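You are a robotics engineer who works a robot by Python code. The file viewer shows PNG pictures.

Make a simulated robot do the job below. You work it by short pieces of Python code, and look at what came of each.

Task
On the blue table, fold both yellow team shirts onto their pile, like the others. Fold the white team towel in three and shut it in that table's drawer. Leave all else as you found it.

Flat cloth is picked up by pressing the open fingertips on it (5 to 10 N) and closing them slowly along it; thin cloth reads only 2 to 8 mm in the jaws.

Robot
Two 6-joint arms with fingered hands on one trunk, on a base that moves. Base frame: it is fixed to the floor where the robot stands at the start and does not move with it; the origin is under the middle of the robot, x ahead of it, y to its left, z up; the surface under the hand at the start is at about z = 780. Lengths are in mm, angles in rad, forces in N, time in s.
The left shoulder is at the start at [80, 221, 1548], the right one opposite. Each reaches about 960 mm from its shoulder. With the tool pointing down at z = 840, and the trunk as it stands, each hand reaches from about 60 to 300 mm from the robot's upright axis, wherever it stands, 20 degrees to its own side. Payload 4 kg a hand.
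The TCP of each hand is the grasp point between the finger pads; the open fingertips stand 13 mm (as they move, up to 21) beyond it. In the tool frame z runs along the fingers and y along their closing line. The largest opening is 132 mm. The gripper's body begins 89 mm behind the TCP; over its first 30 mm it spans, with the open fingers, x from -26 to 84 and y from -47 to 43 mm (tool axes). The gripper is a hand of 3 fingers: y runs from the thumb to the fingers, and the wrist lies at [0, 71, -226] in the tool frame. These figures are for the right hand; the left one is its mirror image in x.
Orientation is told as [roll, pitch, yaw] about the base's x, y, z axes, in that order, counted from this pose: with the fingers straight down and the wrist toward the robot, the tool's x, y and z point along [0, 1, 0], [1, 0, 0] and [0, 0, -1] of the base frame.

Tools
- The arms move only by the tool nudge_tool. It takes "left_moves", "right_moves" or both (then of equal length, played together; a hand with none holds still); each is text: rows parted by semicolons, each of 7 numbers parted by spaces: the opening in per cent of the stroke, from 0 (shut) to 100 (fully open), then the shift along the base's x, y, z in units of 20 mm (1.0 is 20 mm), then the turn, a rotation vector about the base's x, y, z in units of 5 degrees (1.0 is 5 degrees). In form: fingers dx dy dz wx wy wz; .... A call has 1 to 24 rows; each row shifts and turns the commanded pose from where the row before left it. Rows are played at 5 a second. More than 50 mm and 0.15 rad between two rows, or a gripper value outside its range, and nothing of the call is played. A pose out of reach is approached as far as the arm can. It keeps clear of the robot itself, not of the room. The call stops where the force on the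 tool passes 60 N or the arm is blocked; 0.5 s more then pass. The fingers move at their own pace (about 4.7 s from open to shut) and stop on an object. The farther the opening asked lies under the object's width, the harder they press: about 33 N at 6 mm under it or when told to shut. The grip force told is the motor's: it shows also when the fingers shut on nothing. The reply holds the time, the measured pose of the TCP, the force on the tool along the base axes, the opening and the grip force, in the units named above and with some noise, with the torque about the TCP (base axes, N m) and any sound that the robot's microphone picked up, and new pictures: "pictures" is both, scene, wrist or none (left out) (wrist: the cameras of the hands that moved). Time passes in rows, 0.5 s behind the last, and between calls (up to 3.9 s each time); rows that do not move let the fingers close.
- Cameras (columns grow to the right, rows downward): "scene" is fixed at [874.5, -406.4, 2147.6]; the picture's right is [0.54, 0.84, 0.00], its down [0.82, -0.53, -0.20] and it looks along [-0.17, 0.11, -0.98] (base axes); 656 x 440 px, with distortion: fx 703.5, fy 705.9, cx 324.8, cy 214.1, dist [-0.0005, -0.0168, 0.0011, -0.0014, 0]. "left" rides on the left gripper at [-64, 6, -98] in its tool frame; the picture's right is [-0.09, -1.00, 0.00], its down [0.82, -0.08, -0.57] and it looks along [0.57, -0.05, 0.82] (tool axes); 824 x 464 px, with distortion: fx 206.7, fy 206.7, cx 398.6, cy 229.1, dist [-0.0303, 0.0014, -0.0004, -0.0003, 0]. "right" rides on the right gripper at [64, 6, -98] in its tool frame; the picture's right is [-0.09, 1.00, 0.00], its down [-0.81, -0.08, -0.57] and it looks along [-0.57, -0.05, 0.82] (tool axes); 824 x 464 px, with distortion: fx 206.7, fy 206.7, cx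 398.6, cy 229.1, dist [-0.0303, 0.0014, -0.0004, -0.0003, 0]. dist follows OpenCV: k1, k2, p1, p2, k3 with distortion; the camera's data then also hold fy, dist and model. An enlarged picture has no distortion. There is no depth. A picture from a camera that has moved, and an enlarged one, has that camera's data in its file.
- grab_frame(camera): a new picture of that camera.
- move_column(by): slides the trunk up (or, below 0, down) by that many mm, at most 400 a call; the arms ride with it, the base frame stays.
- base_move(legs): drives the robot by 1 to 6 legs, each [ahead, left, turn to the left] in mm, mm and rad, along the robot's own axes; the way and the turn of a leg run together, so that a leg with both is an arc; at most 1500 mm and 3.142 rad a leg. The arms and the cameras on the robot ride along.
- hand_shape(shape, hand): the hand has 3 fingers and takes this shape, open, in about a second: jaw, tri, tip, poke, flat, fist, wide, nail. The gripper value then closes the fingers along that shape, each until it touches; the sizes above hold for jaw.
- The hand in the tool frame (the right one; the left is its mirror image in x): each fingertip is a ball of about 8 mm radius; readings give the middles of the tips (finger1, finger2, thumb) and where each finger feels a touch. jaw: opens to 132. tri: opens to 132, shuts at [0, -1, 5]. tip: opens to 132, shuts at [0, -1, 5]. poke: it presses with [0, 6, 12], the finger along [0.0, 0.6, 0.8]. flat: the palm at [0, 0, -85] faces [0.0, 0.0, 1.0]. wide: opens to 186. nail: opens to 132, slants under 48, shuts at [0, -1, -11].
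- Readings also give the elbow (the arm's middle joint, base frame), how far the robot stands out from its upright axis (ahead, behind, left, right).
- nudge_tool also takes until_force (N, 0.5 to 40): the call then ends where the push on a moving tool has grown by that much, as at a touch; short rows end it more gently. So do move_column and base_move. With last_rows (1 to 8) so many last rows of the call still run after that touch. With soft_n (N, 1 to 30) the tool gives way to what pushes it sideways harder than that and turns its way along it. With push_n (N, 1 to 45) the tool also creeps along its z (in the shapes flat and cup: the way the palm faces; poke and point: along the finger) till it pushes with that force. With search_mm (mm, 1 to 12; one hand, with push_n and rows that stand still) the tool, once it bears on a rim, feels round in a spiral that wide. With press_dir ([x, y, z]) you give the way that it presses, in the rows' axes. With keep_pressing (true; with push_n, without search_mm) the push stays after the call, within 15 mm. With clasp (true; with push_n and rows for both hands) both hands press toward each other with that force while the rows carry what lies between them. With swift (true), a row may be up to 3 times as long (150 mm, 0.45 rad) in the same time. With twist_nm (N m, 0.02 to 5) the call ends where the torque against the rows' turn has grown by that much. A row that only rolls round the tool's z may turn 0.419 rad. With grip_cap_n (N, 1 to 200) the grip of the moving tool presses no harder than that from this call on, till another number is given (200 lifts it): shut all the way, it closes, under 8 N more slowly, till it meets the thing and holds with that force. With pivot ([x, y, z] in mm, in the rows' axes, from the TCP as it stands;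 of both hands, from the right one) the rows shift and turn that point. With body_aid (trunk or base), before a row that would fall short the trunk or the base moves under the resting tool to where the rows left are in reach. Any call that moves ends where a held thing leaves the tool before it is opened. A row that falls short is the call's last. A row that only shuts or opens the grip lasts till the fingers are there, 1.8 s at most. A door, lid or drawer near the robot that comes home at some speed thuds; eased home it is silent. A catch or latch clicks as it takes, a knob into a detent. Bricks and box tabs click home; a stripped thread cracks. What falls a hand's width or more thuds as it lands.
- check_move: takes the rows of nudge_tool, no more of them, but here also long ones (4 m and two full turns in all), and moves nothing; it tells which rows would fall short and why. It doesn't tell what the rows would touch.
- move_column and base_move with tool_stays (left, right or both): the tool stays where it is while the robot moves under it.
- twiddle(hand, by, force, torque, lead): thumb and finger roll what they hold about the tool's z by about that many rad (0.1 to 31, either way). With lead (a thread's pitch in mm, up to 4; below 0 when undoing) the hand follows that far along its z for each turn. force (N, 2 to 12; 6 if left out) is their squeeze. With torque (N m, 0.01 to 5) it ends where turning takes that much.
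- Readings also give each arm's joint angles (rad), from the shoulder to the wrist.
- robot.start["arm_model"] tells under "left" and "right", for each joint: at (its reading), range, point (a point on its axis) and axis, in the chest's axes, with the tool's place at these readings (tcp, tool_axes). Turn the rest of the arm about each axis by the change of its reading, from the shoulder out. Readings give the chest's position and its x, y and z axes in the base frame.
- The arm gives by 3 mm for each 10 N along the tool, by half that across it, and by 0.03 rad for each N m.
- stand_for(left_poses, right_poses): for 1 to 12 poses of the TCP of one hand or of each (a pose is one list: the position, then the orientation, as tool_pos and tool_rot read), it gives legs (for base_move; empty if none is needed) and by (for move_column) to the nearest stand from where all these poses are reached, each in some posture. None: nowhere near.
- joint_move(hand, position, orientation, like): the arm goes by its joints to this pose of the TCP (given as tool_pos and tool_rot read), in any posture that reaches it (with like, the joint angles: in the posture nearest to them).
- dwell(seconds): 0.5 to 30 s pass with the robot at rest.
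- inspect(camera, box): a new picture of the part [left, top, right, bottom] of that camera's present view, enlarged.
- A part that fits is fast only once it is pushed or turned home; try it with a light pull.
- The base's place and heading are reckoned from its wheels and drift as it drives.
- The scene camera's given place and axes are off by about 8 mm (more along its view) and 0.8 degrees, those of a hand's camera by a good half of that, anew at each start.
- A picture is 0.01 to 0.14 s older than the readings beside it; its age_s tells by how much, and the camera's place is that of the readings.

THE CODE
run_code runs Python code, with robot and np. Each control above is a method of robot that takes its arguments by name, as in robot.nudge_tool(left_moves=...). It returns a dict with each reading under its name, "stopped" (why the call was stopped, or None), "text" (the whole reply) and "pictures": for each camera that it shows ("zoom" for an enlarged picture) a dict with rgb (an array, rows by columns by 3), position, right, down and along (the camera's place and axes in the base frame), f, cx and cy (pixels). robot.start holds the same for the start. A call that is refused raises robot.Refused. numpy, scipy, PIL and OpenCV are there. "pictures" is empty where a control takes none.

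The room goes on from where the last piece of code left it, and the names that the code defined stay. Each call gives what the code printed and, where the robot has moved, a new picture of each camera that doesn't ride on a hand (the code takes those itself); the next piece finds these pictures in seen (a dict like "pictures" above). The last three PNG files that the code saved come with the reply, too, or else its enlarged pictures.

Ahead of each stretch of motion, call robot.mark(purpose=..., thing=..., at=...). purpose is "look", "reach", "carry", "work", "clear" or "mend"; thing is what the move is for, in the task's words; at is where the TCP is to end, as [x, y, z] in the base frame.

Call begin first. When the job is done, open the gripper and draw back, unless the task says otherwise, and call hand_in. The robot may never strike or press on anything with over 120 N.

Request:
begin()

```text
The code runs in /workdir/runs/start0.
t: 0.0
left_tool_pos: [601.5, 220.2, 908.3]
left_tool_rot: [0.002, 0.002, 0.0]
left_force: [0.0, 0.0, 0.0]
left_torque: [0.0, 0.0, 0.0]
left_gripper_width: 131.9
left_finger_force: 0.0
left_shape: jaw
left_fingertips: [[-11.9, 73.5, 5.3], [12.9, 74.0, 5.4], [0.6, -75.2, 4.8]]
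left_joint angles: [0.0, 0.778, 0.0, 0.382, 0.0, -1.857, 0.0]
left_elbow: [370.0, 221.0, 1307.0]
right_tool_pos: [504.0, -457.3, 908.8]
right_tool_rot: [0.0, 0.0, 0.0]
right_force: [0.0, 0.0, 0.0]
right_torque: [0.0, 0.0, 0.0]
right_gripper_width: 131.9
right_finger_force: 0.1
right_shape: jaw
right_fingertips: [[12.3, 74.0, 5.1], [-11.6, 74.3, 4.4], [-0.1, -75.3, 3.1]]
right_joint angles: [0.449, 0.51, 0.0, 0.869, -0.311, -2.005, -0.487]
right_elbow: [275.0, -314.0, 1239.0]
trunk travel left (down, up): [-800.0, 40.0]
robot x, y, heading: [-0.5, -0.6, -0.005]
stands out: [730.0, 290.0, 290.0, 510.0]
chest position: [5.1, -1.0, 1547.6]
chest axes: [[1.0, 0.0, -0.0033], [0.0, 1.0, 0.0006], [0.0033, -0.0006, 1.0]]
at 0 s; pictures: scene
```

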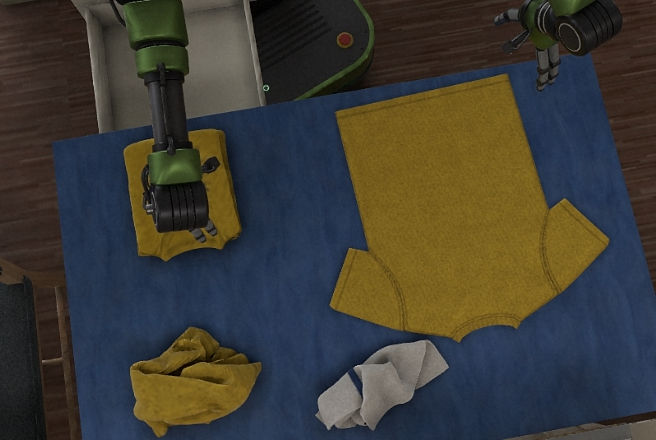

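```python
import numpy as np, cv2, json
from PIL import Image
s=robot.start
for k,v in s.items():
    if k not in('pictures','text'): print(k, v)
print(s['pictures'].keys())
for k,v in s['pictures']['scene'].items():
    if k!='rgb': print(k,v)
print([m for m in dir(robot) if not m.startswith('_')])
l=robot.grab_frame(camera='left'); r=robot.grab_frame(camera='right')
Image.fromarray(l['pictures']['left']['rgb']).save('l0.png')
Image.fromarray(r['pictures']['right']['rgb']).save('r0.png')
Image.fromarray(s['pictures']['scene']['rgb']).resize((1312,880),Image.LANCZOS).save('s0.png')
print({k:v for k,v in l['pictures']['left'].items() if k!='rgb'})
print({k:v for k,v in r['pictures']['right'].items() if k!='rgb'})
```

```text
stopped None
t 0.0
left_tool_pos [601.5, 220.2, 908.3]
left_tool_rot [0.002, 0.002, 0.0]
left_force [0.0, 0.0, 0.0]
left_torque [0.0, 0.0, 0.0]
left_gripper_width 131.9
left_finger_force 0.0
left_shape jaw
left_fingertips [[-11.9, 73.5, 5.3], [12.9, 74.0, 5.4], [0.6, -75.2, 4.8]]
left_joint angles [0.0, 0.778, 0.0, 0.382, 0.0, -1.857, 0.0]
left_elbow [370.0, 221.0, 1307.0]
right_tool_pos [504.0, -457.3, 908.8]
right_tool_rot [0.0, 0.0, 0.0]
right_force [0.0, 0.0, 0.0]
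right_torque [0.0, 0.0, 0.0]
right_gripper_width 131.9
right_finger_force 0.1
right_shape jaw
right_fingertips [[12.3, 74.0, 5.1], [-11.6, 74.3, 4.4], [-0.1, -75.3, 3.1]]
right_joint angles [0.449, 0.51, 0.0, 0.869, -0.311, -2.005, -0.487]
right_elbow [275.0, -314.0, 1239.0]
trunk travel left (down, up) [-800.0, 40.0]
robot x, y, heading [-0.5, -0.6, -0.005]
stands out [730.0, 290.0, 290.0, 510.0]
chest position [5.1, -1.0, 1547.6]
chest axes [[1.0, 0.0, -0.0033], [0.0, 1.0, 0.0006], [0.0033, -0.0006, 1.0]]
arm_model {'left': {'at': [-0.00017, 0.77789, 0.0, 0.38275, -0.00035, -1.85633, -0.00017], 'range': [[-1.8675, 1.8675], [-1.15192, 2.16421], [0.0, 0.0], [0.03491, 2.56563], [-2.86234, 2.86234], [-2.00713, 2.00713], [-3.00197, 3.00197]], 'point': [[74.5, 221.9, 103.9], [74.9, 221.8, 0.3], [154.1, 221.7, -79.6], [365.8, 221.6, -239.3], [451.3, 221.5, -317.5], [664.9, 221.4, -409.5], [620.2, 221.4, -463.4]], 'axis': [[-0.0033, 0.0006, 1.0], [-0.0003, -1.0, 0.0006], [0.0, 0.0, 0.0], [-0.0003, -1.0, 0.0006], [-0.9183, 0.0005, 0.3958], [-0.0004, -1.0, 0.0003], [0.6385, 0.0, 0.7696]], 'slides': [False, False, False, False, False, False, False], 'tcp': [595.5, 221.3, -635.5], 'tool_axes': [[0.0005, 1.0, -0.0004], [1.0, -0.0005, 0.0056], [0.0056, -0.0004, -1.0]]}, 'right': {'at': [0.44768, 0.50981, 0.0, 0.86987, -0.31084, -2.00521, -0.4873], 'range': [[-1.8675, 1.8675], [-1.15192, 2.16421], [0.0, 0.0], [0.03491, 2.56563], [-2.86234, 2.86234], [-2.00713, 2.00713], [-3.00197, 3.00197]], 'point': [[74.5, -219.8, 104.1], [74.9, -219.9, 0.5], [124.7, -243.7, -97.5], [270.7, -313.6, -307.6], [361.2, -357.0, -365.3], [567.2, -455.9, -408.7], [522.6, -455.9, -462.6]], 'axis': [[0.0033, -0.0006, -1.0], [-0.4329, -0.9014, -0.0009], [0.0, 0.0, 0.0], [-0.4329, -0.9014, -0.0009], [0.8856,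 -0.4251, -0.1868], [-0.3608, -0.8832, 0.2996], [-0.638, -0.0006, -0.7701]], 'slides': [False, False, False, False, False, False, False], 'tcp': [497.9, -456.1, -634.8], 'tool_axes': [[0.0003, 1.0, -0.001], [1.0, -0.0003, 0.0063], [0.0063, -0.001, -1.0]]}}
dict_keys(['scene', 'right', 'left'])
position [ 874.5 -406.4 2147.6]
right [0.5405 0.8413 0.    ]
down [ 0.8248 -0.5299 -0.1976]
along [-0.1662  0.1068 -0.9803]
f 703.5
cx 324.8
cy 214.1
fy 705.9
dist [-0.0005 -0.0168  0.0011 -0.0014  0.    ]
model radial
age_s 0.035
['Refused', 'start']
{'position': array([ 608.1,  155.6, 1005.8]), 'right': array([-9.956e-01, -9.280e-02,  5.000e-04]), 'down': array([-0.0756,  0.8139,  0.5761]), 'along': array([-0.054 ,  0.5736, -0.8173]), 'f': 206.7, 'cx': 398.6, 'cy': 229.1, 'fy': 206.7, 'dist': array([-0.0303,  0.0014, -0.0004, -0.0003,  0.    ]), 'model': 'radial', 'age_s': 0.022}
{'position': array([ 509.9, -394.1, 1006.1]), 'right': array([ 9.958e-01, -9.240e-02,  2.000e-04]), 'down': array([-0.0758, -0.8148,  0.5747]), 'along': array([-0.0529, -0.5723, -0.8183]), 'f': 206.7, 'cx': 398.6, 'cy': 229.1, 'fy': 206.7, 'dist': array([-0.0303,  0.0014, -0.0004, -0.0003,  0.    ]), 'model': 'radial', 'age_s': 0.031}
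at 0 s; pictures: l0.png, r0.png, s0.png
```

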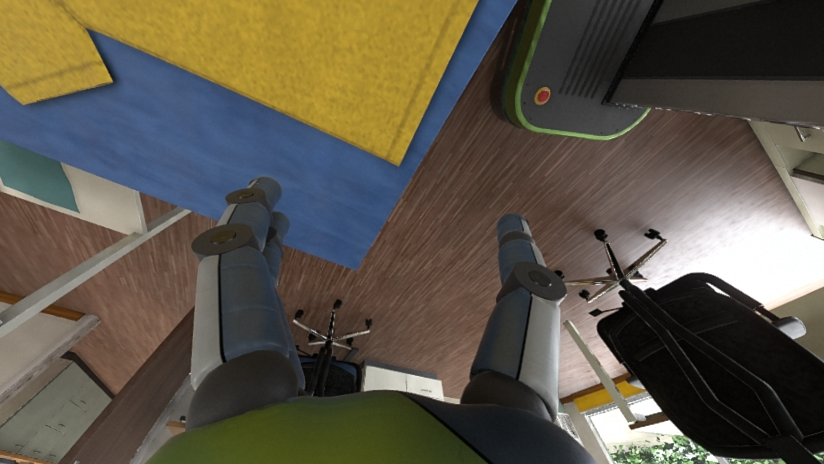

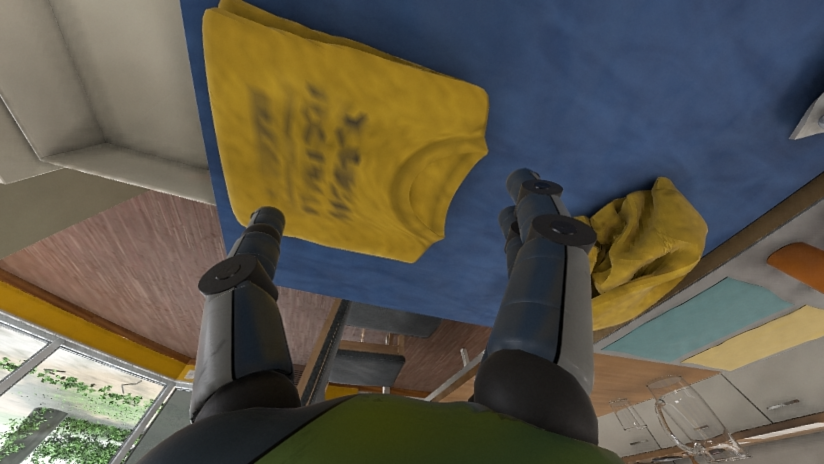

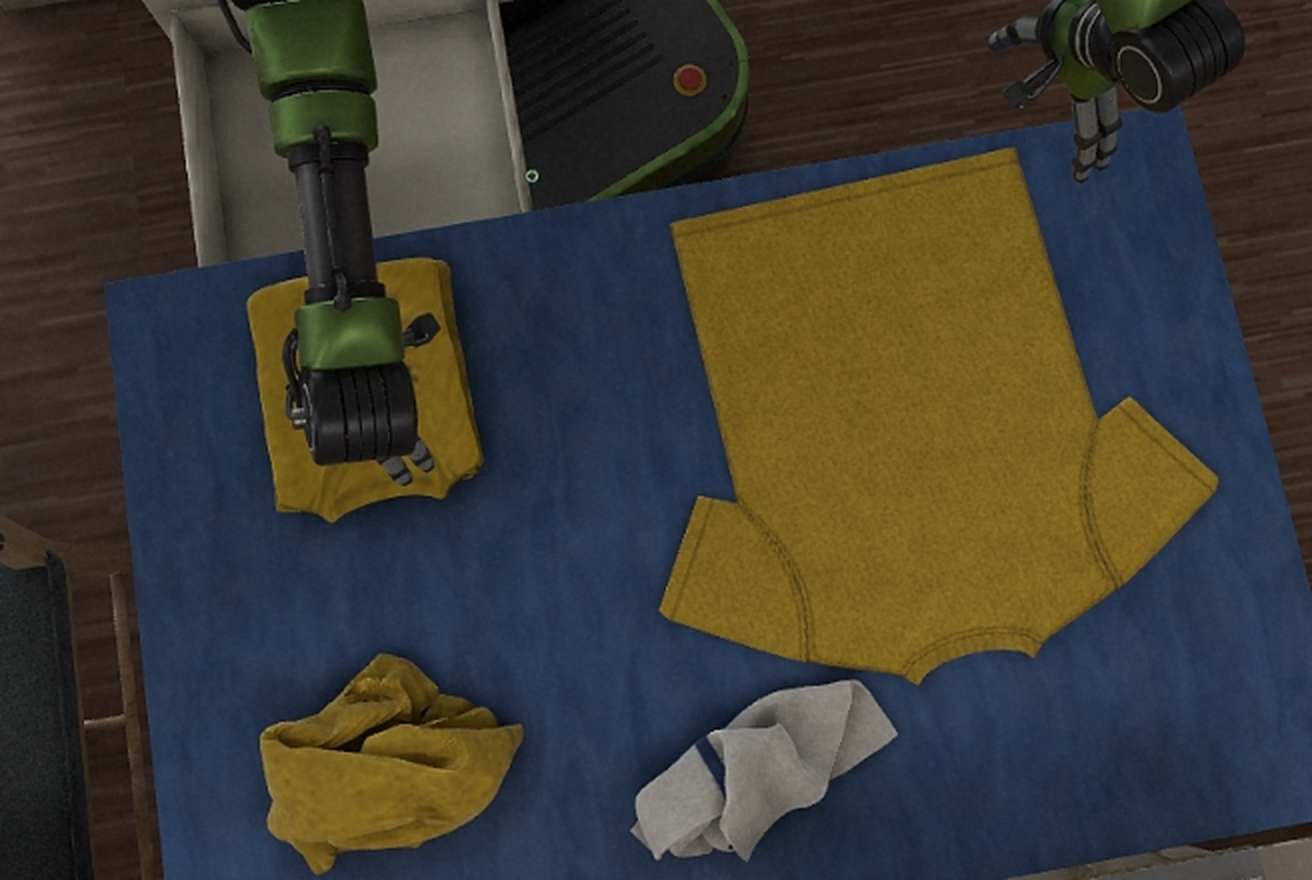

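```python
def Kof(p):
    return np.array([[p['f'],0,p['cx']],[0,p.get('fy',p['f']),p['cy']],[0,0,1.]])
def Dof(p):
    d=p.get('dist',None)
    return np.zeros(5) if d is None else np.array(d,float)
def Rof(p): return np.array([p['right'],p['down'],p['along']],float)
def ray(p,uv):
    n=cv2.undistortPointsIter(np.array(uv,float).reshape(-1,1,2),Kof(p),Dof(p),None,None,(3,50,1e-9)).reshape(-1,2)
    d=np.c_[n,np.ones(len(n))]@Rof(p)
    return d/np.linalg.norm(d,axis=1)[:,None]
def bp(p,uv,z=780):
    d=ray(p,uv); o=np.array(p['position'],float)
    t=(z-o[2])/d[:,2]
    return o+d*t[:,None]
def proj(p,P):
    P=np.array(P,float).reshape(-1,3)
    c=(P-np.array(p['position']))@Rof(p).T
    x=c[:,0]/c[:,2];y=c[:,1]/c[:,2]
    k1,k2,p1,p2,k3=Dof(p); r2=x*x+y*y
    f=1+k1*r2+k2*r2*r2+k3*r2**3
    xd=x*f+2*p1*x*y+p2*(r2+2*x*x); yd=y*f+p1*(r2+2*y*y)+2*p2*x*y
    uv=np.c_[xd*p['f']+p['cx'],yd*p.get('fy',p['f'])+p['cy']]
    uv[(c[:,2]<=0)|(r2>9)]=-1e4
    return uv
sc=robot.start['pictures']['scene']
np.set_printoptions(precision=1,suppress=True,linewidth=160)
pts={'tabNR':(105,283),'tabNL':(1183,108),'tabRfar':(163,880),'tabLfar':(1312,605),'farA':(1312,822),'farB':(1000,875),
'hemR':(671,223),'hemL':(1016,149),'pitR':(737,499),'pitL':(1098,417),'slR1':(698,495),'slR2':(659,612),'slL1':(1130,396),'slL2':(1219,483),'neckR':(918,685),'neckL':(1034,658),'shR':(808,661),'shL':(1120,587),
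'pile1':(247,298),'pile2':(445,260),'pile3':(483,468),'pile4':(277,512)}
for k,v in pts.items(): print(k,bp(sc,[(v[0]/2-.25,v[1]/2-.25)])[0])
lp=l['pictures']['left'];rp=r['pictures']['right']
print(bp(lp,[(358,269),(399,166),(112,83),(24,105),(88,28)]))
print(bp(rp,[(205,12),(487,92),(414,262),(236,218),(487,152),(443,238)],800))
```

```text
tabNR [ 218.2 -640.2  780. ]
tabNL [656.9 393.7 780. ]
tabRfar [ 756.9 -869.2  780. ]
tabLfar [1135.5  189.   780. ]
farA [1295.8   63.9  780. ]
farB [1175.  -211.2  780. ]
hemR [ 474.4 -123.9  780. ]
hemL [599.7 220.3 780. ]
pitR [ 747.8 -223.5  780. ]
pitL [873.4 123.9 780. ]
slR1 [ 723.8 -253.6  780. ]
slR2 [ 798.7 -347.4  780. ]
slL1 [873.4 163.5 780. ]
slL2 [991.4 185.3 780. ]
neckR [ 990.9 -176.4  780. ]
neckL [1030.4  -67.9  780. ]
shR [ 915.2 -252.3  780. ]
shL [1020.5   42.2  780. ]
pile1 [ 309.6 -527.1  780. ]
pile2 [ 383.4 -338.4  780. ]
pile3 [ 586.7 -417.2  780. ]
pile4 [ 514.9 -609.4  780. ]
[[648.8 395.3 780. ]
 [600.6 229.3 780. ]
 [876.1 172.3 780. ]
 [986.1 196.1 780. ]
 [872.  132.6 780. ]]
[[ 374.5 -333.6  800. ]
 [ 583.8 -404.7  800. ]
 [ 512.5 -595.2  800. ]
 [ 304.6 -504.2  800. ]
 [ 590.7 -454.9  800. ]
 [ 551.  -557.   800. ]]
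at 0 s; pictures: none, as the robot has not moved
```

```python
A=np.array([218.2,-640.2]);B=np.array([656.9,393.7])
ev=(B-A)/np.linalg.norm(B-A); eu=np.array([ev[1],-ev[0]])
TH=np.arctan2(eu[1],eu[0]); print(np.degrees(TH),np.linalg.norm(B-A))
def T2B(u,v,z=780.):
    q=A+eu*u+ev*v; return np.array([q[0],q[1],z])
def B2T(P):
    P=np.array(P,float); d=P[...,:2]-A
    return np.concatenate([np.stack([d@eu,d@ev],-1),P[...,2:3]],-1)
def top(p,z=782,ur=(-350,850),vr=(-100,1250),s=1.0,grid=100,name=None,marks=None):
    # picture: up = +u, left = +v  (as the robot sees it)
    us=np.arange(ur[1],ur[0],-1/s); vs=np.arange(vr[1],vr[0],-1/s)
    V,U=np.meshgrid(vs,us)
    P=np.stack([A[0]+eu[0]*U+ev[0]*V,A[1]+eu[1]*U+ev[1]*V,np.full(U.shape,z)],-1)
    uv=proj(p,P.reshape(-1,3)).reshape(U.shape+(2,)).astype(np.float32)
    im=cv2.remap(np.ascontiguousarray(p['rgb']),uv[...,0],uv[...,1],cv2.INTER_CUBIC)
    if grid:
        ov=im.copy()
        for u in range(int(np.ceil(ur[0]/grid))*grid,int(ur[1])+1,grid):
            y=int((ur[1]-u)*s); cv2.line(ov,(0,y),(im.shape[1],y),(255,255,255),1)
        for v in range(int(np.ceil(vr[0]/grid))*grid,int(vr[1])+1,grid):
            x=int((vr[1]-v)*s); cv2.line(ov,(x,0),(x,im.shape[0]),(255,255,255),1)
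        im=cv2.addWeighted(ov,.25,im,.75,0)
        for u in range(int(np.ceil(ur[0]/grid))*grid,int(ur[1])+1,grid):
            y=int((ur[1]-u)*s); cv2.putText(im,str(u),(2,y-2),0,.42,(255,255,255),1,cv2.LINE_AA)
        for v in range(int(np.ceil(vr[0]/grid))*grid,int(vr[1])+1,grid):
            x=int((vr[1]-v)*s); cv2.putText(im,str(v),(x+2,12),0,.42,(255,255,255),1,cv2.LINE_AA)
    if marks:
        for m in marks:
            cv2.circle(im,(int((vr[1]-m[1])*s),int((ur[1]-m[0])*s)),4,(255,0,0),1,cv2.LINE_AA)
    if name: Image.fromarray(im).save(name)
    return im
top(sc,name='t0.png')
for k,v in pts.items(): print(k,B2T(bp(sc,[(v[0]/2-.25,v[1]/2-.25)])[0]))
print('robot',B2T([0,0,0]), B2T([601.5,220,908]),B2T([504,-457,908]))
z=robot.inspect(camera='scene',box=[110,300,470,440]); Image.fromarray(z['pictures']['zoom']['rgb']).save('z1.png'); print(z['pictures']['zoom']['rgb'].shape,{k:v for k,v in z['pictures']['zoom'].items() if k!='rgb'})
z=robot.inspect(camera='scene',box=[50,0,380,280]); Image.fromarray(z['pictures']['zoom']['rgb']).save('z2.png')
```

```text
-22.9922746180193 1123.1237242619354
tabNR [ -0.   0. 780.]
tabNL [  -0.  1123.1  780. ]
tabRfar [585.3  -0.4 780. ]
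tabLfar [ 520.5 1121.6  780. ]
farA [ 716.9 1069.1  780. ]
farB [713.2 768.6 780. ]
hemR [ 34.1 575.4 780. ]
hemL [ 15.1 941.1 780. ]
pitR [324.8 590.4 780. ]
pitL [304.7 959.3 780. ]
slR1 [314.4 553.4 780. ]
slR2 [420.1 496.3 780. ]
slL1 [289.2 995.8 780. ]
slL2 [ 389.3 1061.9  780. ]
neckR [530.2 728.8 780. ]
neckL [524.1 844.  780. ]
shR [490.2 629.3 780. ]
shL [472.1 941.6 780. ]
pile1 [ 40.  139.8 780. ]
pile2 [ 34.2 342.3 780. ]
pile3 [252.2 349.2 780. ]
pile4 [261.1 144.3 780. ]
robot [-450.9  504.1    0. ] [ 16.8 941.6 908. ] [191.5 280.3 908. ]
(444, 656, 3) {'position': array([ 874.5, -406.4, 2147.6]), 'right': array([0.5, 0.8, 0. ]), 'down': array([ 0.8, -0.5, -0.2]), 'along': array([-0.2,  0.1, -1. ]), 'f': 1282.3, 'cx': 390.9, 'cy': 30.5, 'age_s': 0.035}
at 0 s; pictures: t0.png, z1.png, z2.png
```

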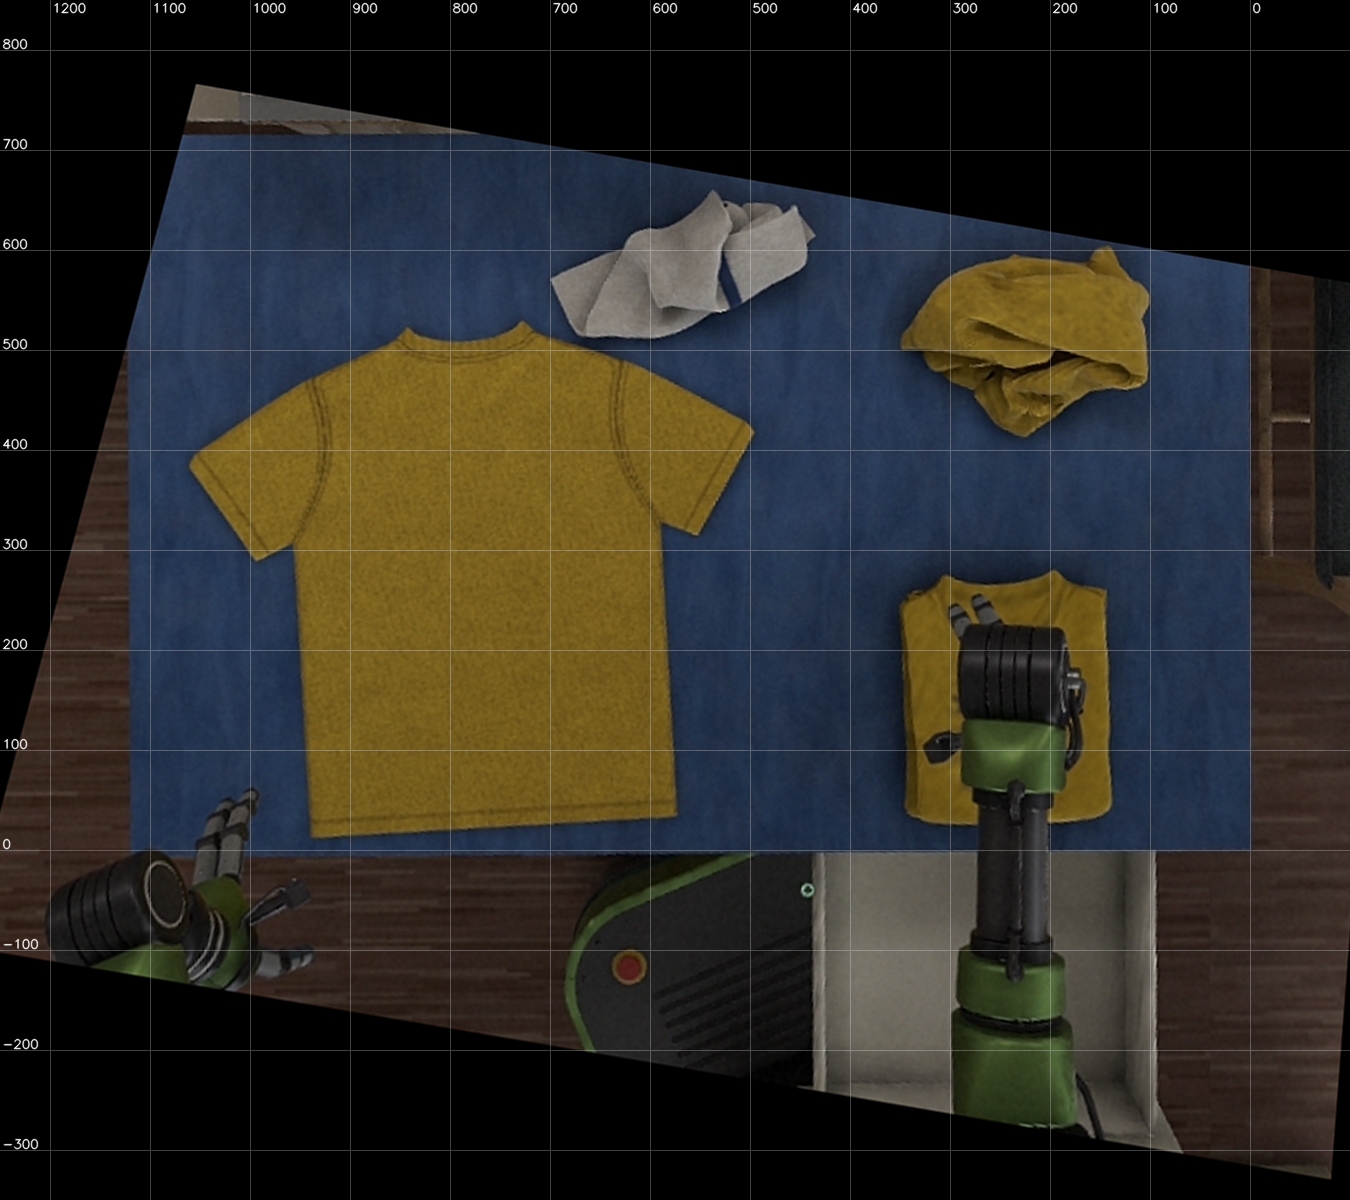

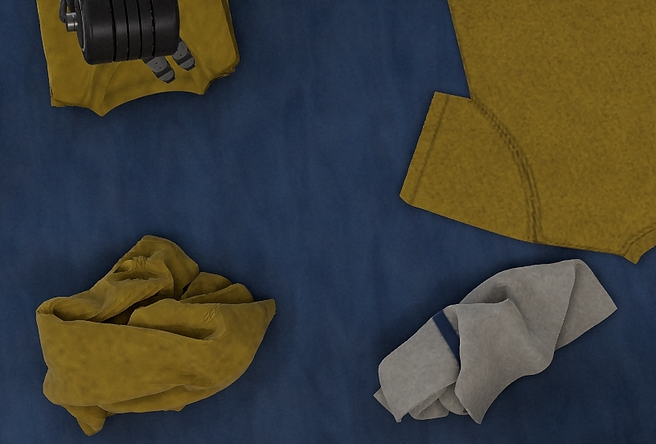

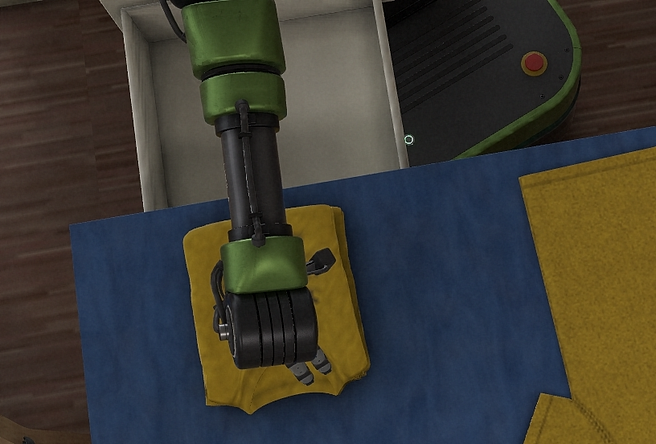

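```python
z=robot.inspect(camera='right',box=[180,0,520,280]); zp=z['pictures']['zoom']; Image.fromarray(zp['rgb']).save('z1.png'); print(zp['rgb'].shape)
top(rp,z=800,ur=(-400,650),vr=(-100,650),s=1.2,name='t1.png')
z=robot.inspect(camera='right',box=[180,0,520,130]); zp2=z['pictures']['zoom']; Image.fromarray(zp2['rgb']).resize((1648,int(zp2['rgb'].shape[0]*1648/zp2['rgb'].shape[1])),Image.CUBIC if hasattr(Image,'CUBIC') else Image.BICUBIC).save('z2.png')
```

```text
(460, 824, 3)
at 0 s; pictures: z1.png, t1.png, z2.png
```

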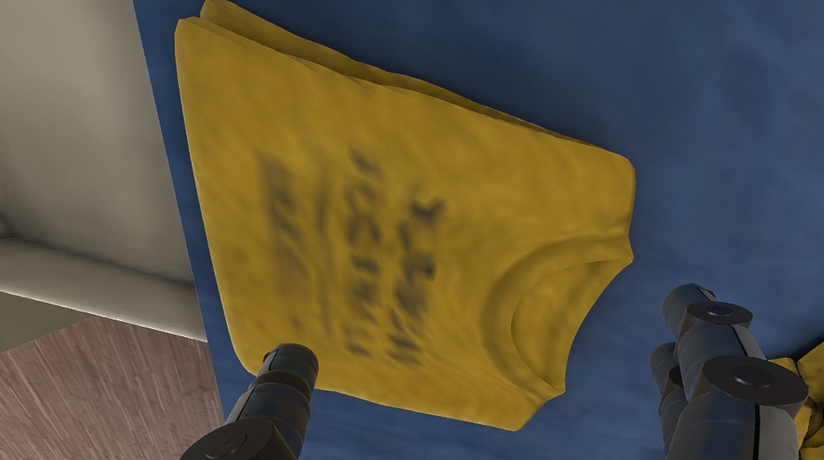

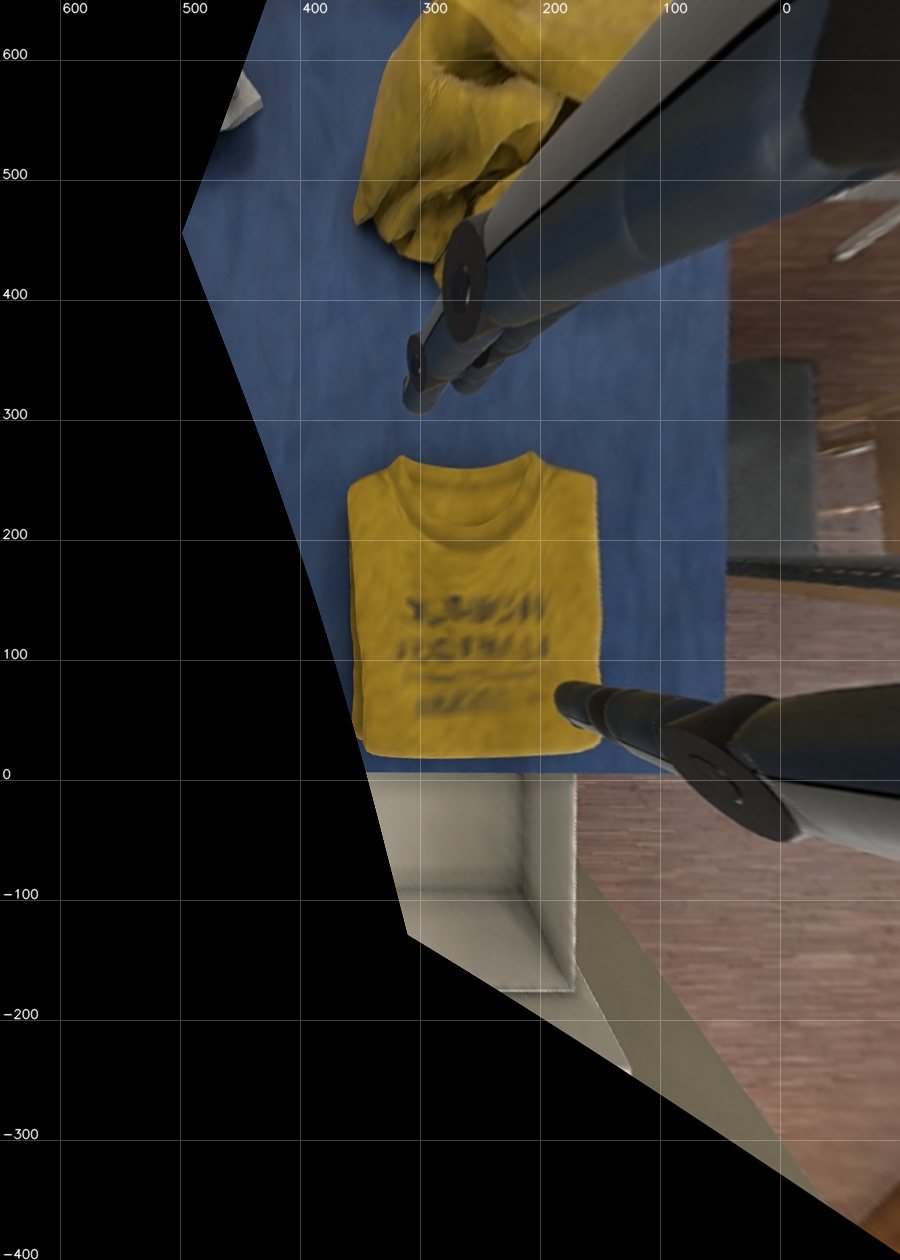

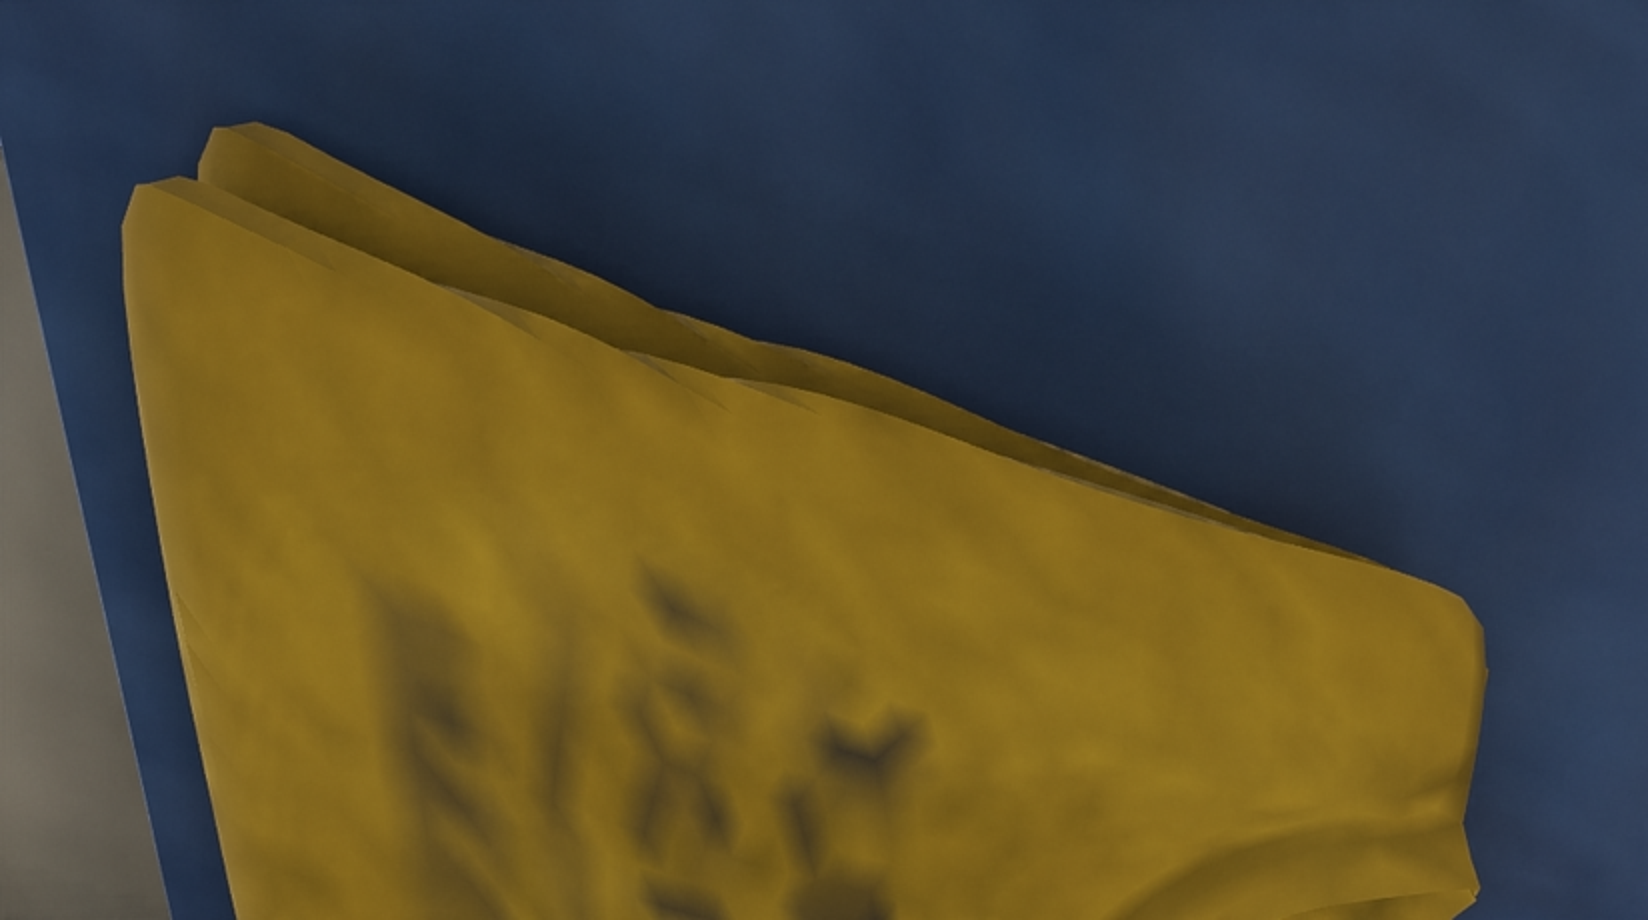

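```python
z=robot.inspect(camera='left',box=[480,0,824,230]); zl=z['pictures']['zoom']; Image.fromarray(zl['rgb']).save('z1.png')
z=robot.inspect(camera='right',box=[0,0,260,260]); zr=z['pictures']['zoom']; Image.fromarray(zr['rgb']).save('z2.png')
def tri(obs):
    M=np.zeros((3,3));b=np.zeros(3)
    for p,uv in obs:
        d=ray(p,[uv])[0];o=np.array(p['position'],float);Q=np.eye(3)-np.outer(d,d);M+=Q;b+=Q@o
    X=np.linalg.solve(M,b)
    err=[np.linalg.norm(np.cross(ray(p,[uv])[0],X-np.array(p['position']))) for p,uv in obs]
    return X,np.round(err,1)
print('button',tri([(sc,(344.5,40)),(lp,(542,96))]))
for zz in (200,250,300):
    print(zz,bp(lp,[(604,103),(660,0),(520,125),(590,138),(650,110),(552,0)],zz))
    print(bp(sc,[(375,32),(360,72),(300,100),(355,0)],zz))
```

```text
button (array([139.8, 134.8, 219.4]), array([0.6, 0.6]))
200 [[ -99.5  128.1  200. ]
 [-105.7 -132.3  200. ]
 [ 165.5  228.6  200. ]
 [-118.4  241.   200. ]
 [-283.   126.5  200. ]
 [ 204.4  -88.8  200. ]]
[[160.7 230.4 200. ]
 [242.3 123.2 200. ]
 [220.2 -71.9 200. ]
 [ 42.  236.9 200. ]]
250 [[ -55.6  129.8  250. ]
 [ -61.4 -114.5  250. ]
 [ 192.9  224.1  250. ]
 [ -73.3  235.7  250. ]
 [-227.7  128.3  250. ]
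 [ 229.4  -73.7  250. ]]
[[179.  214.  250. ]
 [258.5 109.6 250. ]
 [237.  -80.5 250. ]
 [ 63.3 220.4 250. ]]
300 [[ -11.7  131.5  300. ]
 [ -17.1  -96.6  300. ]
 [ 220.4  219.5  300. ]
 [ -28.2  230.4  300. ]
 [-172.4  130.1  300. ]
 [ 254.5  -58.5  300. ]]
[[197.4 197.7 300. ]
 [274.8  96.  300. ]
 [253.8 -89.1 300. ]
 [ 84.7 203.9 300. ]]
at 0 s; pictures: z1.png, z2.png
```

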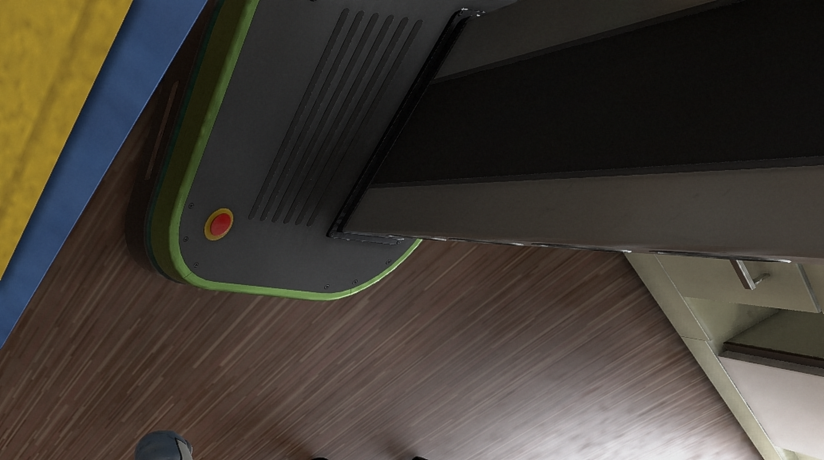

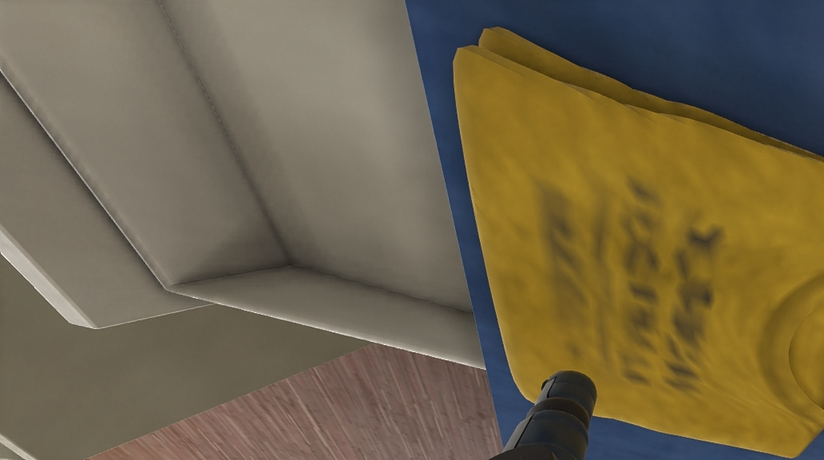

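```python
X,e=tri([(sc,(103.5,26)),(zr,(291,265))]);print('drawer floor corner',X,B2T(X),e)
X,e=tri([(sc,(86,4)),(zr,(168,287))]);print('drawer top corner',X,B2T(X),e)
for zz in (700,720,740,750):
    print(zz,B2T(bp(sc,[(98,133),(86,10),(264,105),(248,5)],zz)),B2T(bp(zr,[(168,287),(484,368),(95,328),(72,322)],zz)))
# pile height
for a,b in [((166,260.5),(633,260)),((222,249.5),(633,260)),((138.5,256),(516,430)),((166,260.5),(564,392))]:
    X,e=tri([(sc,a),(zp,b)]);print(B2T(X),e)
from scipy.spatial.transform import Rotation as Rot
AM=robot.start['arm_model']
R0=np.array([[0,1,0],[1,0,0],[0,0,-1.]]).T
def rpy2R(rpy): return Rot.from_euler('xyz',rpy).as_matrix()@R0
def R2rpy(R): return Rot.from_matrix(R@R0.T).as_euler('xyz')
JI=[0,1,3,4,5,6]
def rodr(a,t):
    K=np.array([[0,-a[2],a[1]],[a[2],0,-a[0]],[-a[1],a[0],0]]);return np.eye(3)+np.sin(t)*K+(1-np.cos(t))*K@K
MD={}
for h in AM:
    m=AM[h]; ax=np.array(m['axis'],float); 
    for i in JI: ax[i]/=np.linalg.norm(ax[i])
    Rt=np.array(m['tool_axes']).T; U,_,Vt=np.linalg.svd(Rt)
    MD[h]=dict(ax=ax,pt=np.array(m['point'],float),at=np.array(m['at']),rg=np.array(m['range']),tcp=np.array(m['tcp']),Rt=U@Vt)
def fk(h,q,full=False):
    m=MD[h];R=np.eye(3);t=np.zeros(3);axs=[];pts=[]
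    for i in JI:
        axs.append(R@m['ax'][i]);pts.append(R@m['pt'][i]+t)
        Ri=rodr(m['ax'][i],q[i]-m['at'][i]); t=R@(m['pt'][i]-Ri@m['pt'][i])+t; R=R@Ri
    p=R@m['tcp']+t
    if full: return p,R@m['Rt'],np.array(axs),np.array(pts)
    return p,R@m['Rt']
def ik(h,p,R,q0,it=60):
    m=MD[h];q=np.array(q0,float)
    for k in range(it):
        pc,Rc,axs,pts=fk(h,q,True)
        e=np.r_[(p-pc)/300,Rot.from_matrix(R@Rc.T).as_rotvec()]
        if np.linalg.norm(e)<1e-3: break
        J=np.vstack([np.cross(axs,pc-pts).T/300,axs.T])
        dq=J.T@np.linalg.solve(J@J.T+2e-3*np.eye(6),e)
        dq*=min(1,0.4/np.abs(dq).max())
        q[JI]+=dq; q=np.clip(q,m['rg'][:,0],m['rg'][:,1])
    return q,np.linalg.norm(e[:3])*300,np.linalg.norm(e[3:])
for h in MD:
    p,R,axs,pts=fk(h,MD[h]['at'],True); print(h,p,pts)
    print('wrist in tool',(pts[4]-p)@R,'j7 axis in tool',axs[5]@R*100)
```

```text
drawer floor corner [ -43.3 -426.4  617.6] [-324.2   94.7  617.6] [7. 7.]
drawer top corner [ -63.1 -430.1  697.5] [-341.    83.5  697.5] [9. 9.]
700 [[ -31.7   70.9  700. ]
 [-321.1   74.7  700. ]
 [ -33.9  431.7  700. ]
 [-271.9  432.3  700. ]] [[-341.    93.5  700. ]
 [ -76.3   88.4  700. ]
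 [-440.5   19.9  700. ]
 [-456.9   21.2  700. ]]
720 [[ -24.2   76.5  720. ]
 [-309.5   80.2  720. ]
 [ -26.3  432.3  720. ]
 [-261.   432.8  720. ]] [[-307.5  109.6  720. ]
 [ -60.   104.8  720. ]
 [-400.5   40.8  720. ]
 [-415.8   42.   720. ]]
740 [[ -16.7   82.   740. ]
 [-298.    85.7  740. ]
 [ -18.8  432.8  740. ]
 [-250.2  433.4  740. ]] [[-273.9  125.8  740. ]
 [ -43.8  121.3  740. ]
 [-360.4   61.8  740. ]
 [-374.7   62.9  740. ]]
750 [[ -12.9   84.8  750. ]
 [-292.3   88.4  750. ]
 [ -15.   433.1  750. ]
 [-244.8  433.7  750. ]] [[-257.1  133.9  750. ]
 [ -35.7  129.5  750. ]
 [-340.4   72.2  750. ]
 [-354.1   73.3  750. ]]
[279.3 259.9 808.5] [56.9 56.9]
[278.  311.2 787.3] [2.8 2.8]
[260.  143.5 784.4] [3.2 3.2]
[281.  198.3 787.1] [0.3 0.3]
left [ 595.5  221.3 -635.5] [[  74.5  221.9  103.9]
 [  74.9  221.8    0.3]
 [ 365.8  221.6 -239.3]
 [ 451.3  221.5 -317.5]
 [ 664.9  221.4 -409.5]
 [ 620.2  221.4 -463.4]]
wrist in tool [   0.    70.7 -225.6] j7 axis in tool [  0.   64.3 -76.6]
right [ 497.9 -456.1 -634.8] [[  74.5 -219.8  104.1]
 [  74.9 -219.9    0.5]
 [ 270.7 -313.6 -307.6]
 [ 361.2 -357.  -365.3]
 [ 567.2 -455.9 -408.7]
 [ 522.6 -455.9 -462.6]]
wrist in tool [  -0.    70.7 -225.7] j7 axis in tool [ -0.  -64.3  76.6]
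at 0 s; pictures: none, as the robot has not moved
```

```python
def Rz(a): return rodr(np.array([0,0,1.]),a)
RT=Rz(TH)
def ori(psi,tu=0,tv=0):
    # table frame: psi deg yaw (fingers side toward u at 0, v at 90); tu: fingertips lean toward +u; tv: lean toward +v
    rv=np.radians(np.array([tv,-tu,0.]))
    return RT@Rot.from_rotvec(rv).as_matrix()@Rz(np.radians(psi))@R0
def P(u,v,z): return T2B(u,v,z)
def segd(a,b,c,d):
    t=np.linspace(0,1,9)[:,None]; X=a+(b-a)*t; Y=c+(d-c)*t
    return np.linalg.norm(X[:,None]-Y[None],axis=2).min()
def caps(h,q):
    p,R,axs,pts=fk(h,q,True); sx=1 if h=='right' else -1
    pal=p+R@[0,0,-110]
    return [(pts[1],pts[2],65),(pts[2],pts[4],52),(pts[4],pal,55),(pal,p,30),(pal,p+R@[64*sx,6,-98],22)]
def stand(u,v,hd,zc):
    return T2B(u,v,zc),Rz(TH+np.radians(hd))
def solve_path(h,poses,st,q0=None,seeds=None):
    c,Rc=st; qs=[];worst=0
    for i,(p,R) in enumerate(poses):
        pl=Rc.T@(p-c);Rl=Rc.T@R
        if i==0 and q0 is None:
            best=None
            for j7 in (0,1.5,-1.5):
                s=MD[h]['at'].copy(); s[0]=0;s[4]=0;s[5]=-1.3;s[3]=1.0;s[6]=j7
                q,e,er=ik(h,pl,Rl,s)
                if best is None or e+300*er<best[1]-1: best=(q,e+300*er)
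                if best[1]<1: break
            q,w=best
        else:
            q,e,er=ik(h,pl,Rl,qs[-1] if qs else q0,25); w=e+300*er
        qs.append(q);worst=max(worst,w)
    return np.array(qs),worst
def margin(h,qs):
    rg=MD[h]['rg'][JI]; q=qs[:,JI]; return np.minimum(q-rg[:,0],rg[:,1]-q).min(0)
def clear(ql,qr):
    d=1e9;db=1e9
    for a,b in zip(ql,qr):
        cl=caps('left',a);cr=caps('right',b)
        for x in cl:
            for y in cr: d=min(d,segd(x[0],x[1],y[0],y[1])-x[2]-y[2])
        for x in cl[1:]+cr[1:]:
            db=min(db,segd(x[0],x[1],np.array([0,0,0.]),np.array([0,0,-400.]))-x[2]-140)
    return d,db
# shirt 1 frame (table coords, hand-camera corrected)
S0=np.array([23.,767.]); sa=np.radians(3.2)
def SW(s,w): return S0+s*np.array([np.cos(sa),np.sin(sa)])+w*np.array([-np.sin(sa),np.cos(sa)])
def arc(s,w0,wf,psi,tilt=40,n=5,tu=0):
    out=[];r=w0-wf
    for a in np.linspace(0,np.pi,n):
        uv=SW(s,wf+r*np.cos(a)); out.append((P(uv[0],uv[1],793+abs(r)*0.8*np.sin(a)),ori(psi,tu,np.sign(r)*tilt*a/np.pi)))
    return out
import itertools,time
t0=time.time();res=[]
for zc in (1250,1330):
 for u in (-230,-290):
  for v,hd in [(v,hd) for v in (760,850,940,1030) for hd in (0,-15,-30)]:
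    st=stand(u,v,hd,zc)
    out=[]
    for far,near in [(arc(375,255,102,90),arc(25,160,102,-90)),(arc(455,85,-102,90),arc(25,85,-102,-90))]:
        ql,wl=solve_path('left',far,st);qr,wr=solve_path('right',near,st)
        out.append((round(wl),round(wr),np.round(clear(ql,qr)),round(min(margin('left',ql).min(),margin('right',qr).min()),2)))
    print(zc,u,v,hd,out)
print(time.time()-t0)
```

```text
1250 -230 760 0 [(55, 0, array([ -6., -12.]), np.float64(0.0)), (183, 264, array([52.,  7.]), np.float64(0.0))]
1250 -230 760 -15 [(117, 0, array([-31., -36.]), np.float64(0.0)), (124, 173, array([ 24., -14.]), np.float64(0.0))]
1250 -230 760 -30 [(176, 0, array([-51., -62.]), np.float64(0.0)), (64, 120, array([  0., -39.]), np.float64(0.0))]
1250 -230 850 0 [(22, 0, array([43., 10.]), np.float64(0.0)), (243, 349, array([97., 29.]), np.float64(0.0))]
1250 -230 850 -15 [(68, 0, array([ 21., -11.]), np.float64(0.0)), (188, 263, array([68., 14.]), np.float64(0.0))]
1250 -230 850 -30 [(127, 0, array([ -9., -34.]), np.float64(0.0)), (126, 204, array([45., -6.]), np.float64(0.0))]
1250 -230 940 0 [(82, 40, array([ 98., -25.]), np.float64(0.0)), (319, 404, array([150.,  23.]), np.float64(0.0))]
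1250 -230 940 -15 [(23, 0, array([80., 17.]), np.float64(0.0)), (256, 326, array([118.,  37.]), np.float64(0.0))]
1250 -230 940 -30 [(70, 0, array([53., -2.]), np.float64(0.0)), (197, 262, array([96., 22.]), np.float64(0.0))]
1250 -230 1030 0 [(155, 211, array([101., -13.]), np.float64(0.0)), (381, 419, array([163.,  16.]), np.float64(0.0))]
1250 -230 1030 -15 [(88, 112, array([130.,  28.]), np.float64(0.0)), (326, 346, array([161.,  39.]), np.float64(0.0))]
1250 -230 1030 -30 [(28, 63, array([117.,  26.]), np.float64(0.0)), (267, 298, array([148.,  39.]), np.float64(0.0))]
1250 -290 760 0 [(21, 0, array([10.,  5.]), np.float64(0.01)), (236, 186, array([87., 21.]), np.float64(0.0))]
1250 -290 760 -15 [(62, 0, array([-16., -19.]), np.float64(0.0)), (170, 117, array([38., -1.]), np.float64(0.0))]
1250 -290 760 -30 [(123, 0, array([-44., -47.]), np.float64(0.0)), (108, 76, array([  8., -25.]), np.float64(0.0))]
1250 -290 850 0 [(72, 0, array([53., 23.]), np.float64(0.03)), (289, 273, array([121.,  37.]), np.float64(0.0))]
1250 -290 850 -15 [(22, 0, array([28.,  3.]), np.float64(0.0)), (227, 201, array([85., 22.]), np.float64(0.0))]
1250 -290 850 -30 [(79, 0, array([ -3., -22.]), np.float64(0.0)), (171, 152, array([49.,  1.]), np.float64(0.0))]
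1250 -290 940 0 [(129, 0, array([101.,   7.]), np.float64(0.02)), (351, 331, array([146.,  40.]), np.float64(0.0))]
1250 -290 940 -15 [(65, 0, array([81., 25.]), np.float64(0.05)), (293, 261, array([133.,  38.]), np.float64(0.0))]
1250 -290 940 -30 [(30, 0, array([53.,  5.]), np.float64(0.0)), (236, 201, array([97., 26.]), np.float64(0.0))]
1250 -290 1030 0 [(183, 129, array([88., 21.]), np.float64(0.0)), (419, 354, array([151.,  24.]), np.float64(0.0))]
1250 -290 1030 -15 [(125, 59, array([126.,  40.]), np.float64(0.0)), (362, 296, array([187.,  43.]), np.float64(0.0))]
1250 -290 1030 -30 [(66, 25, array([110.,  29.]), np.float64(0.0)), (302, 248, array([145.,  42.]), np.float64(0.0))]
1330 -230 760 0 [(2, 0, array([ 18., -12.]), np.float64(0.06)), (209, 252, array([75.,  7.]), np.float64(0.0))]
1330 -230 760 -15 [(21, 0, array([-11., -37.]), np.float64(0.0)), (151, 157, array([ 51., -15.]), np.float64(0.0))]
1330 -230 760 -30 [(68, 0, array([-37., -65.]), np.float64(0.0)), (105, 102, array([ 22., -39.]), np.float64(0.0))]
1330 -230 850 0 [(52, 0, array([64.,  9.]), np.float64(0.14)), (268, 334, array([130.,   2.]), np.float64(0.0))]
1330 -230 850 -15 [(0, 0, array([ 38., -12.]), np.float64(0.05)), (213, 243, array([99., 13.]), np.float64(0.0))]
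1330 -230 850 -30 [(21, 0, array([  3., -36.]), np.float64(0.0)), (153, 177, array([66., -8.]), np.float64(0.0))]
1330 -230 940 0 [(107, 21, array([116., -24.]), np.float64(0.0)), (332, 374, array([187.,  15.]), np.float64(0.0))]
1330 -230 940 -15 [(50, 0, array([95., 17.]), np.float64(0.09)), (279, 294, array([151.,  36.]), np.float64(0.0))]
1330 -230 940 -30 [(0, 0, array([61., -3.]), np.float64(0.05)), (221, 234, array([118.,  22.]), np.float64(0.0))]
1330 -230 1030 0 [(170, 195, array([108., -27.]), np.float64(0.0)), (402, 422, array([159.,  -8.]), np.float64(0.0))]
1330 -230 1030 -15 [(112, 96, array([133.,  20.]), np.float64(0.0)), (354, 347, array([197.,  32.]), np.float64(0.0))]
1330 -230 1030 -30 [(55, 47, array([128.,  26.]), np.float64(0.0)), (291, 282, array([168.,  40.]), np.float64(0.0))]
1330 -290 760 0 [(53, 0, array([46.,  6.]), np.float64(0.17)), (254, 171, array([109.,  21.]), np.float64(0.0))]
1330 -290 760 -15 [(0, 0, array([  9., -20.]), np.float64(0.05)), (194, 99, array([64.,  0.]), np.float64(0.0))]
1330 -290 760 -30 [(27, 0, array([-22., -48.]), np.float64(0.0)), (135, 55, array([ 32., -26.]), np.float64(0.0))]
1330 -290 850 0 [(98, 0, array([84., 23.]), np.float64(0.0)), (309, 251, array([148.,  36.]), np.float64(0.0))]
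1330 -290 850 -15 [(39, 0, array([50.,  3.]), np.float64(0.12)), (253, 176, array([115.,  22.]), np.float64(0.0))]
1330 -290 850 -30 [(0, 0, array([ 18., -22.]), np.float64(0.02)), (195, 118, array([77.,  2.]), np.float64(0.0))]
1330 -290 940 0 [(152, 0, array([127.,   7.]), np.float64(0.0)), (372, 302, array([177.,  26.]), np.float64(0.0))]
1330 -290 940 -15 [(93, 0, array([101.,  25.]), np.float64(0.15)), (343, 232, array([187.,  39.]), np.float64(0.0))]
1330 -290 940 -30 [(36, 0, array([71.,  6.]), np.float64(0.11)), (257, 180, array([129.,  25.]), np.float64(0.0))]
1330 -290 1030 0 [(213, 113, array([98.,  8.]), np.float64(0.0)), (439, 351, array([157.,  20.]), np.float64(0.0))]
1330 -290 1030 -15 [(160, 43, array([126.,  39.]), np.float64(0.0)), (384, 282, array([192.,  41.]), np.float64(0.0))]
1330 -290 1030 -30 [(96, 7, array([127.,  28.]), np.float64(0.0)), (324, 220, array([182.,  40.]), np.float64(0.0))]
3.8181350231170654
at 0 s; pictures: none, as the robot has not moved
```

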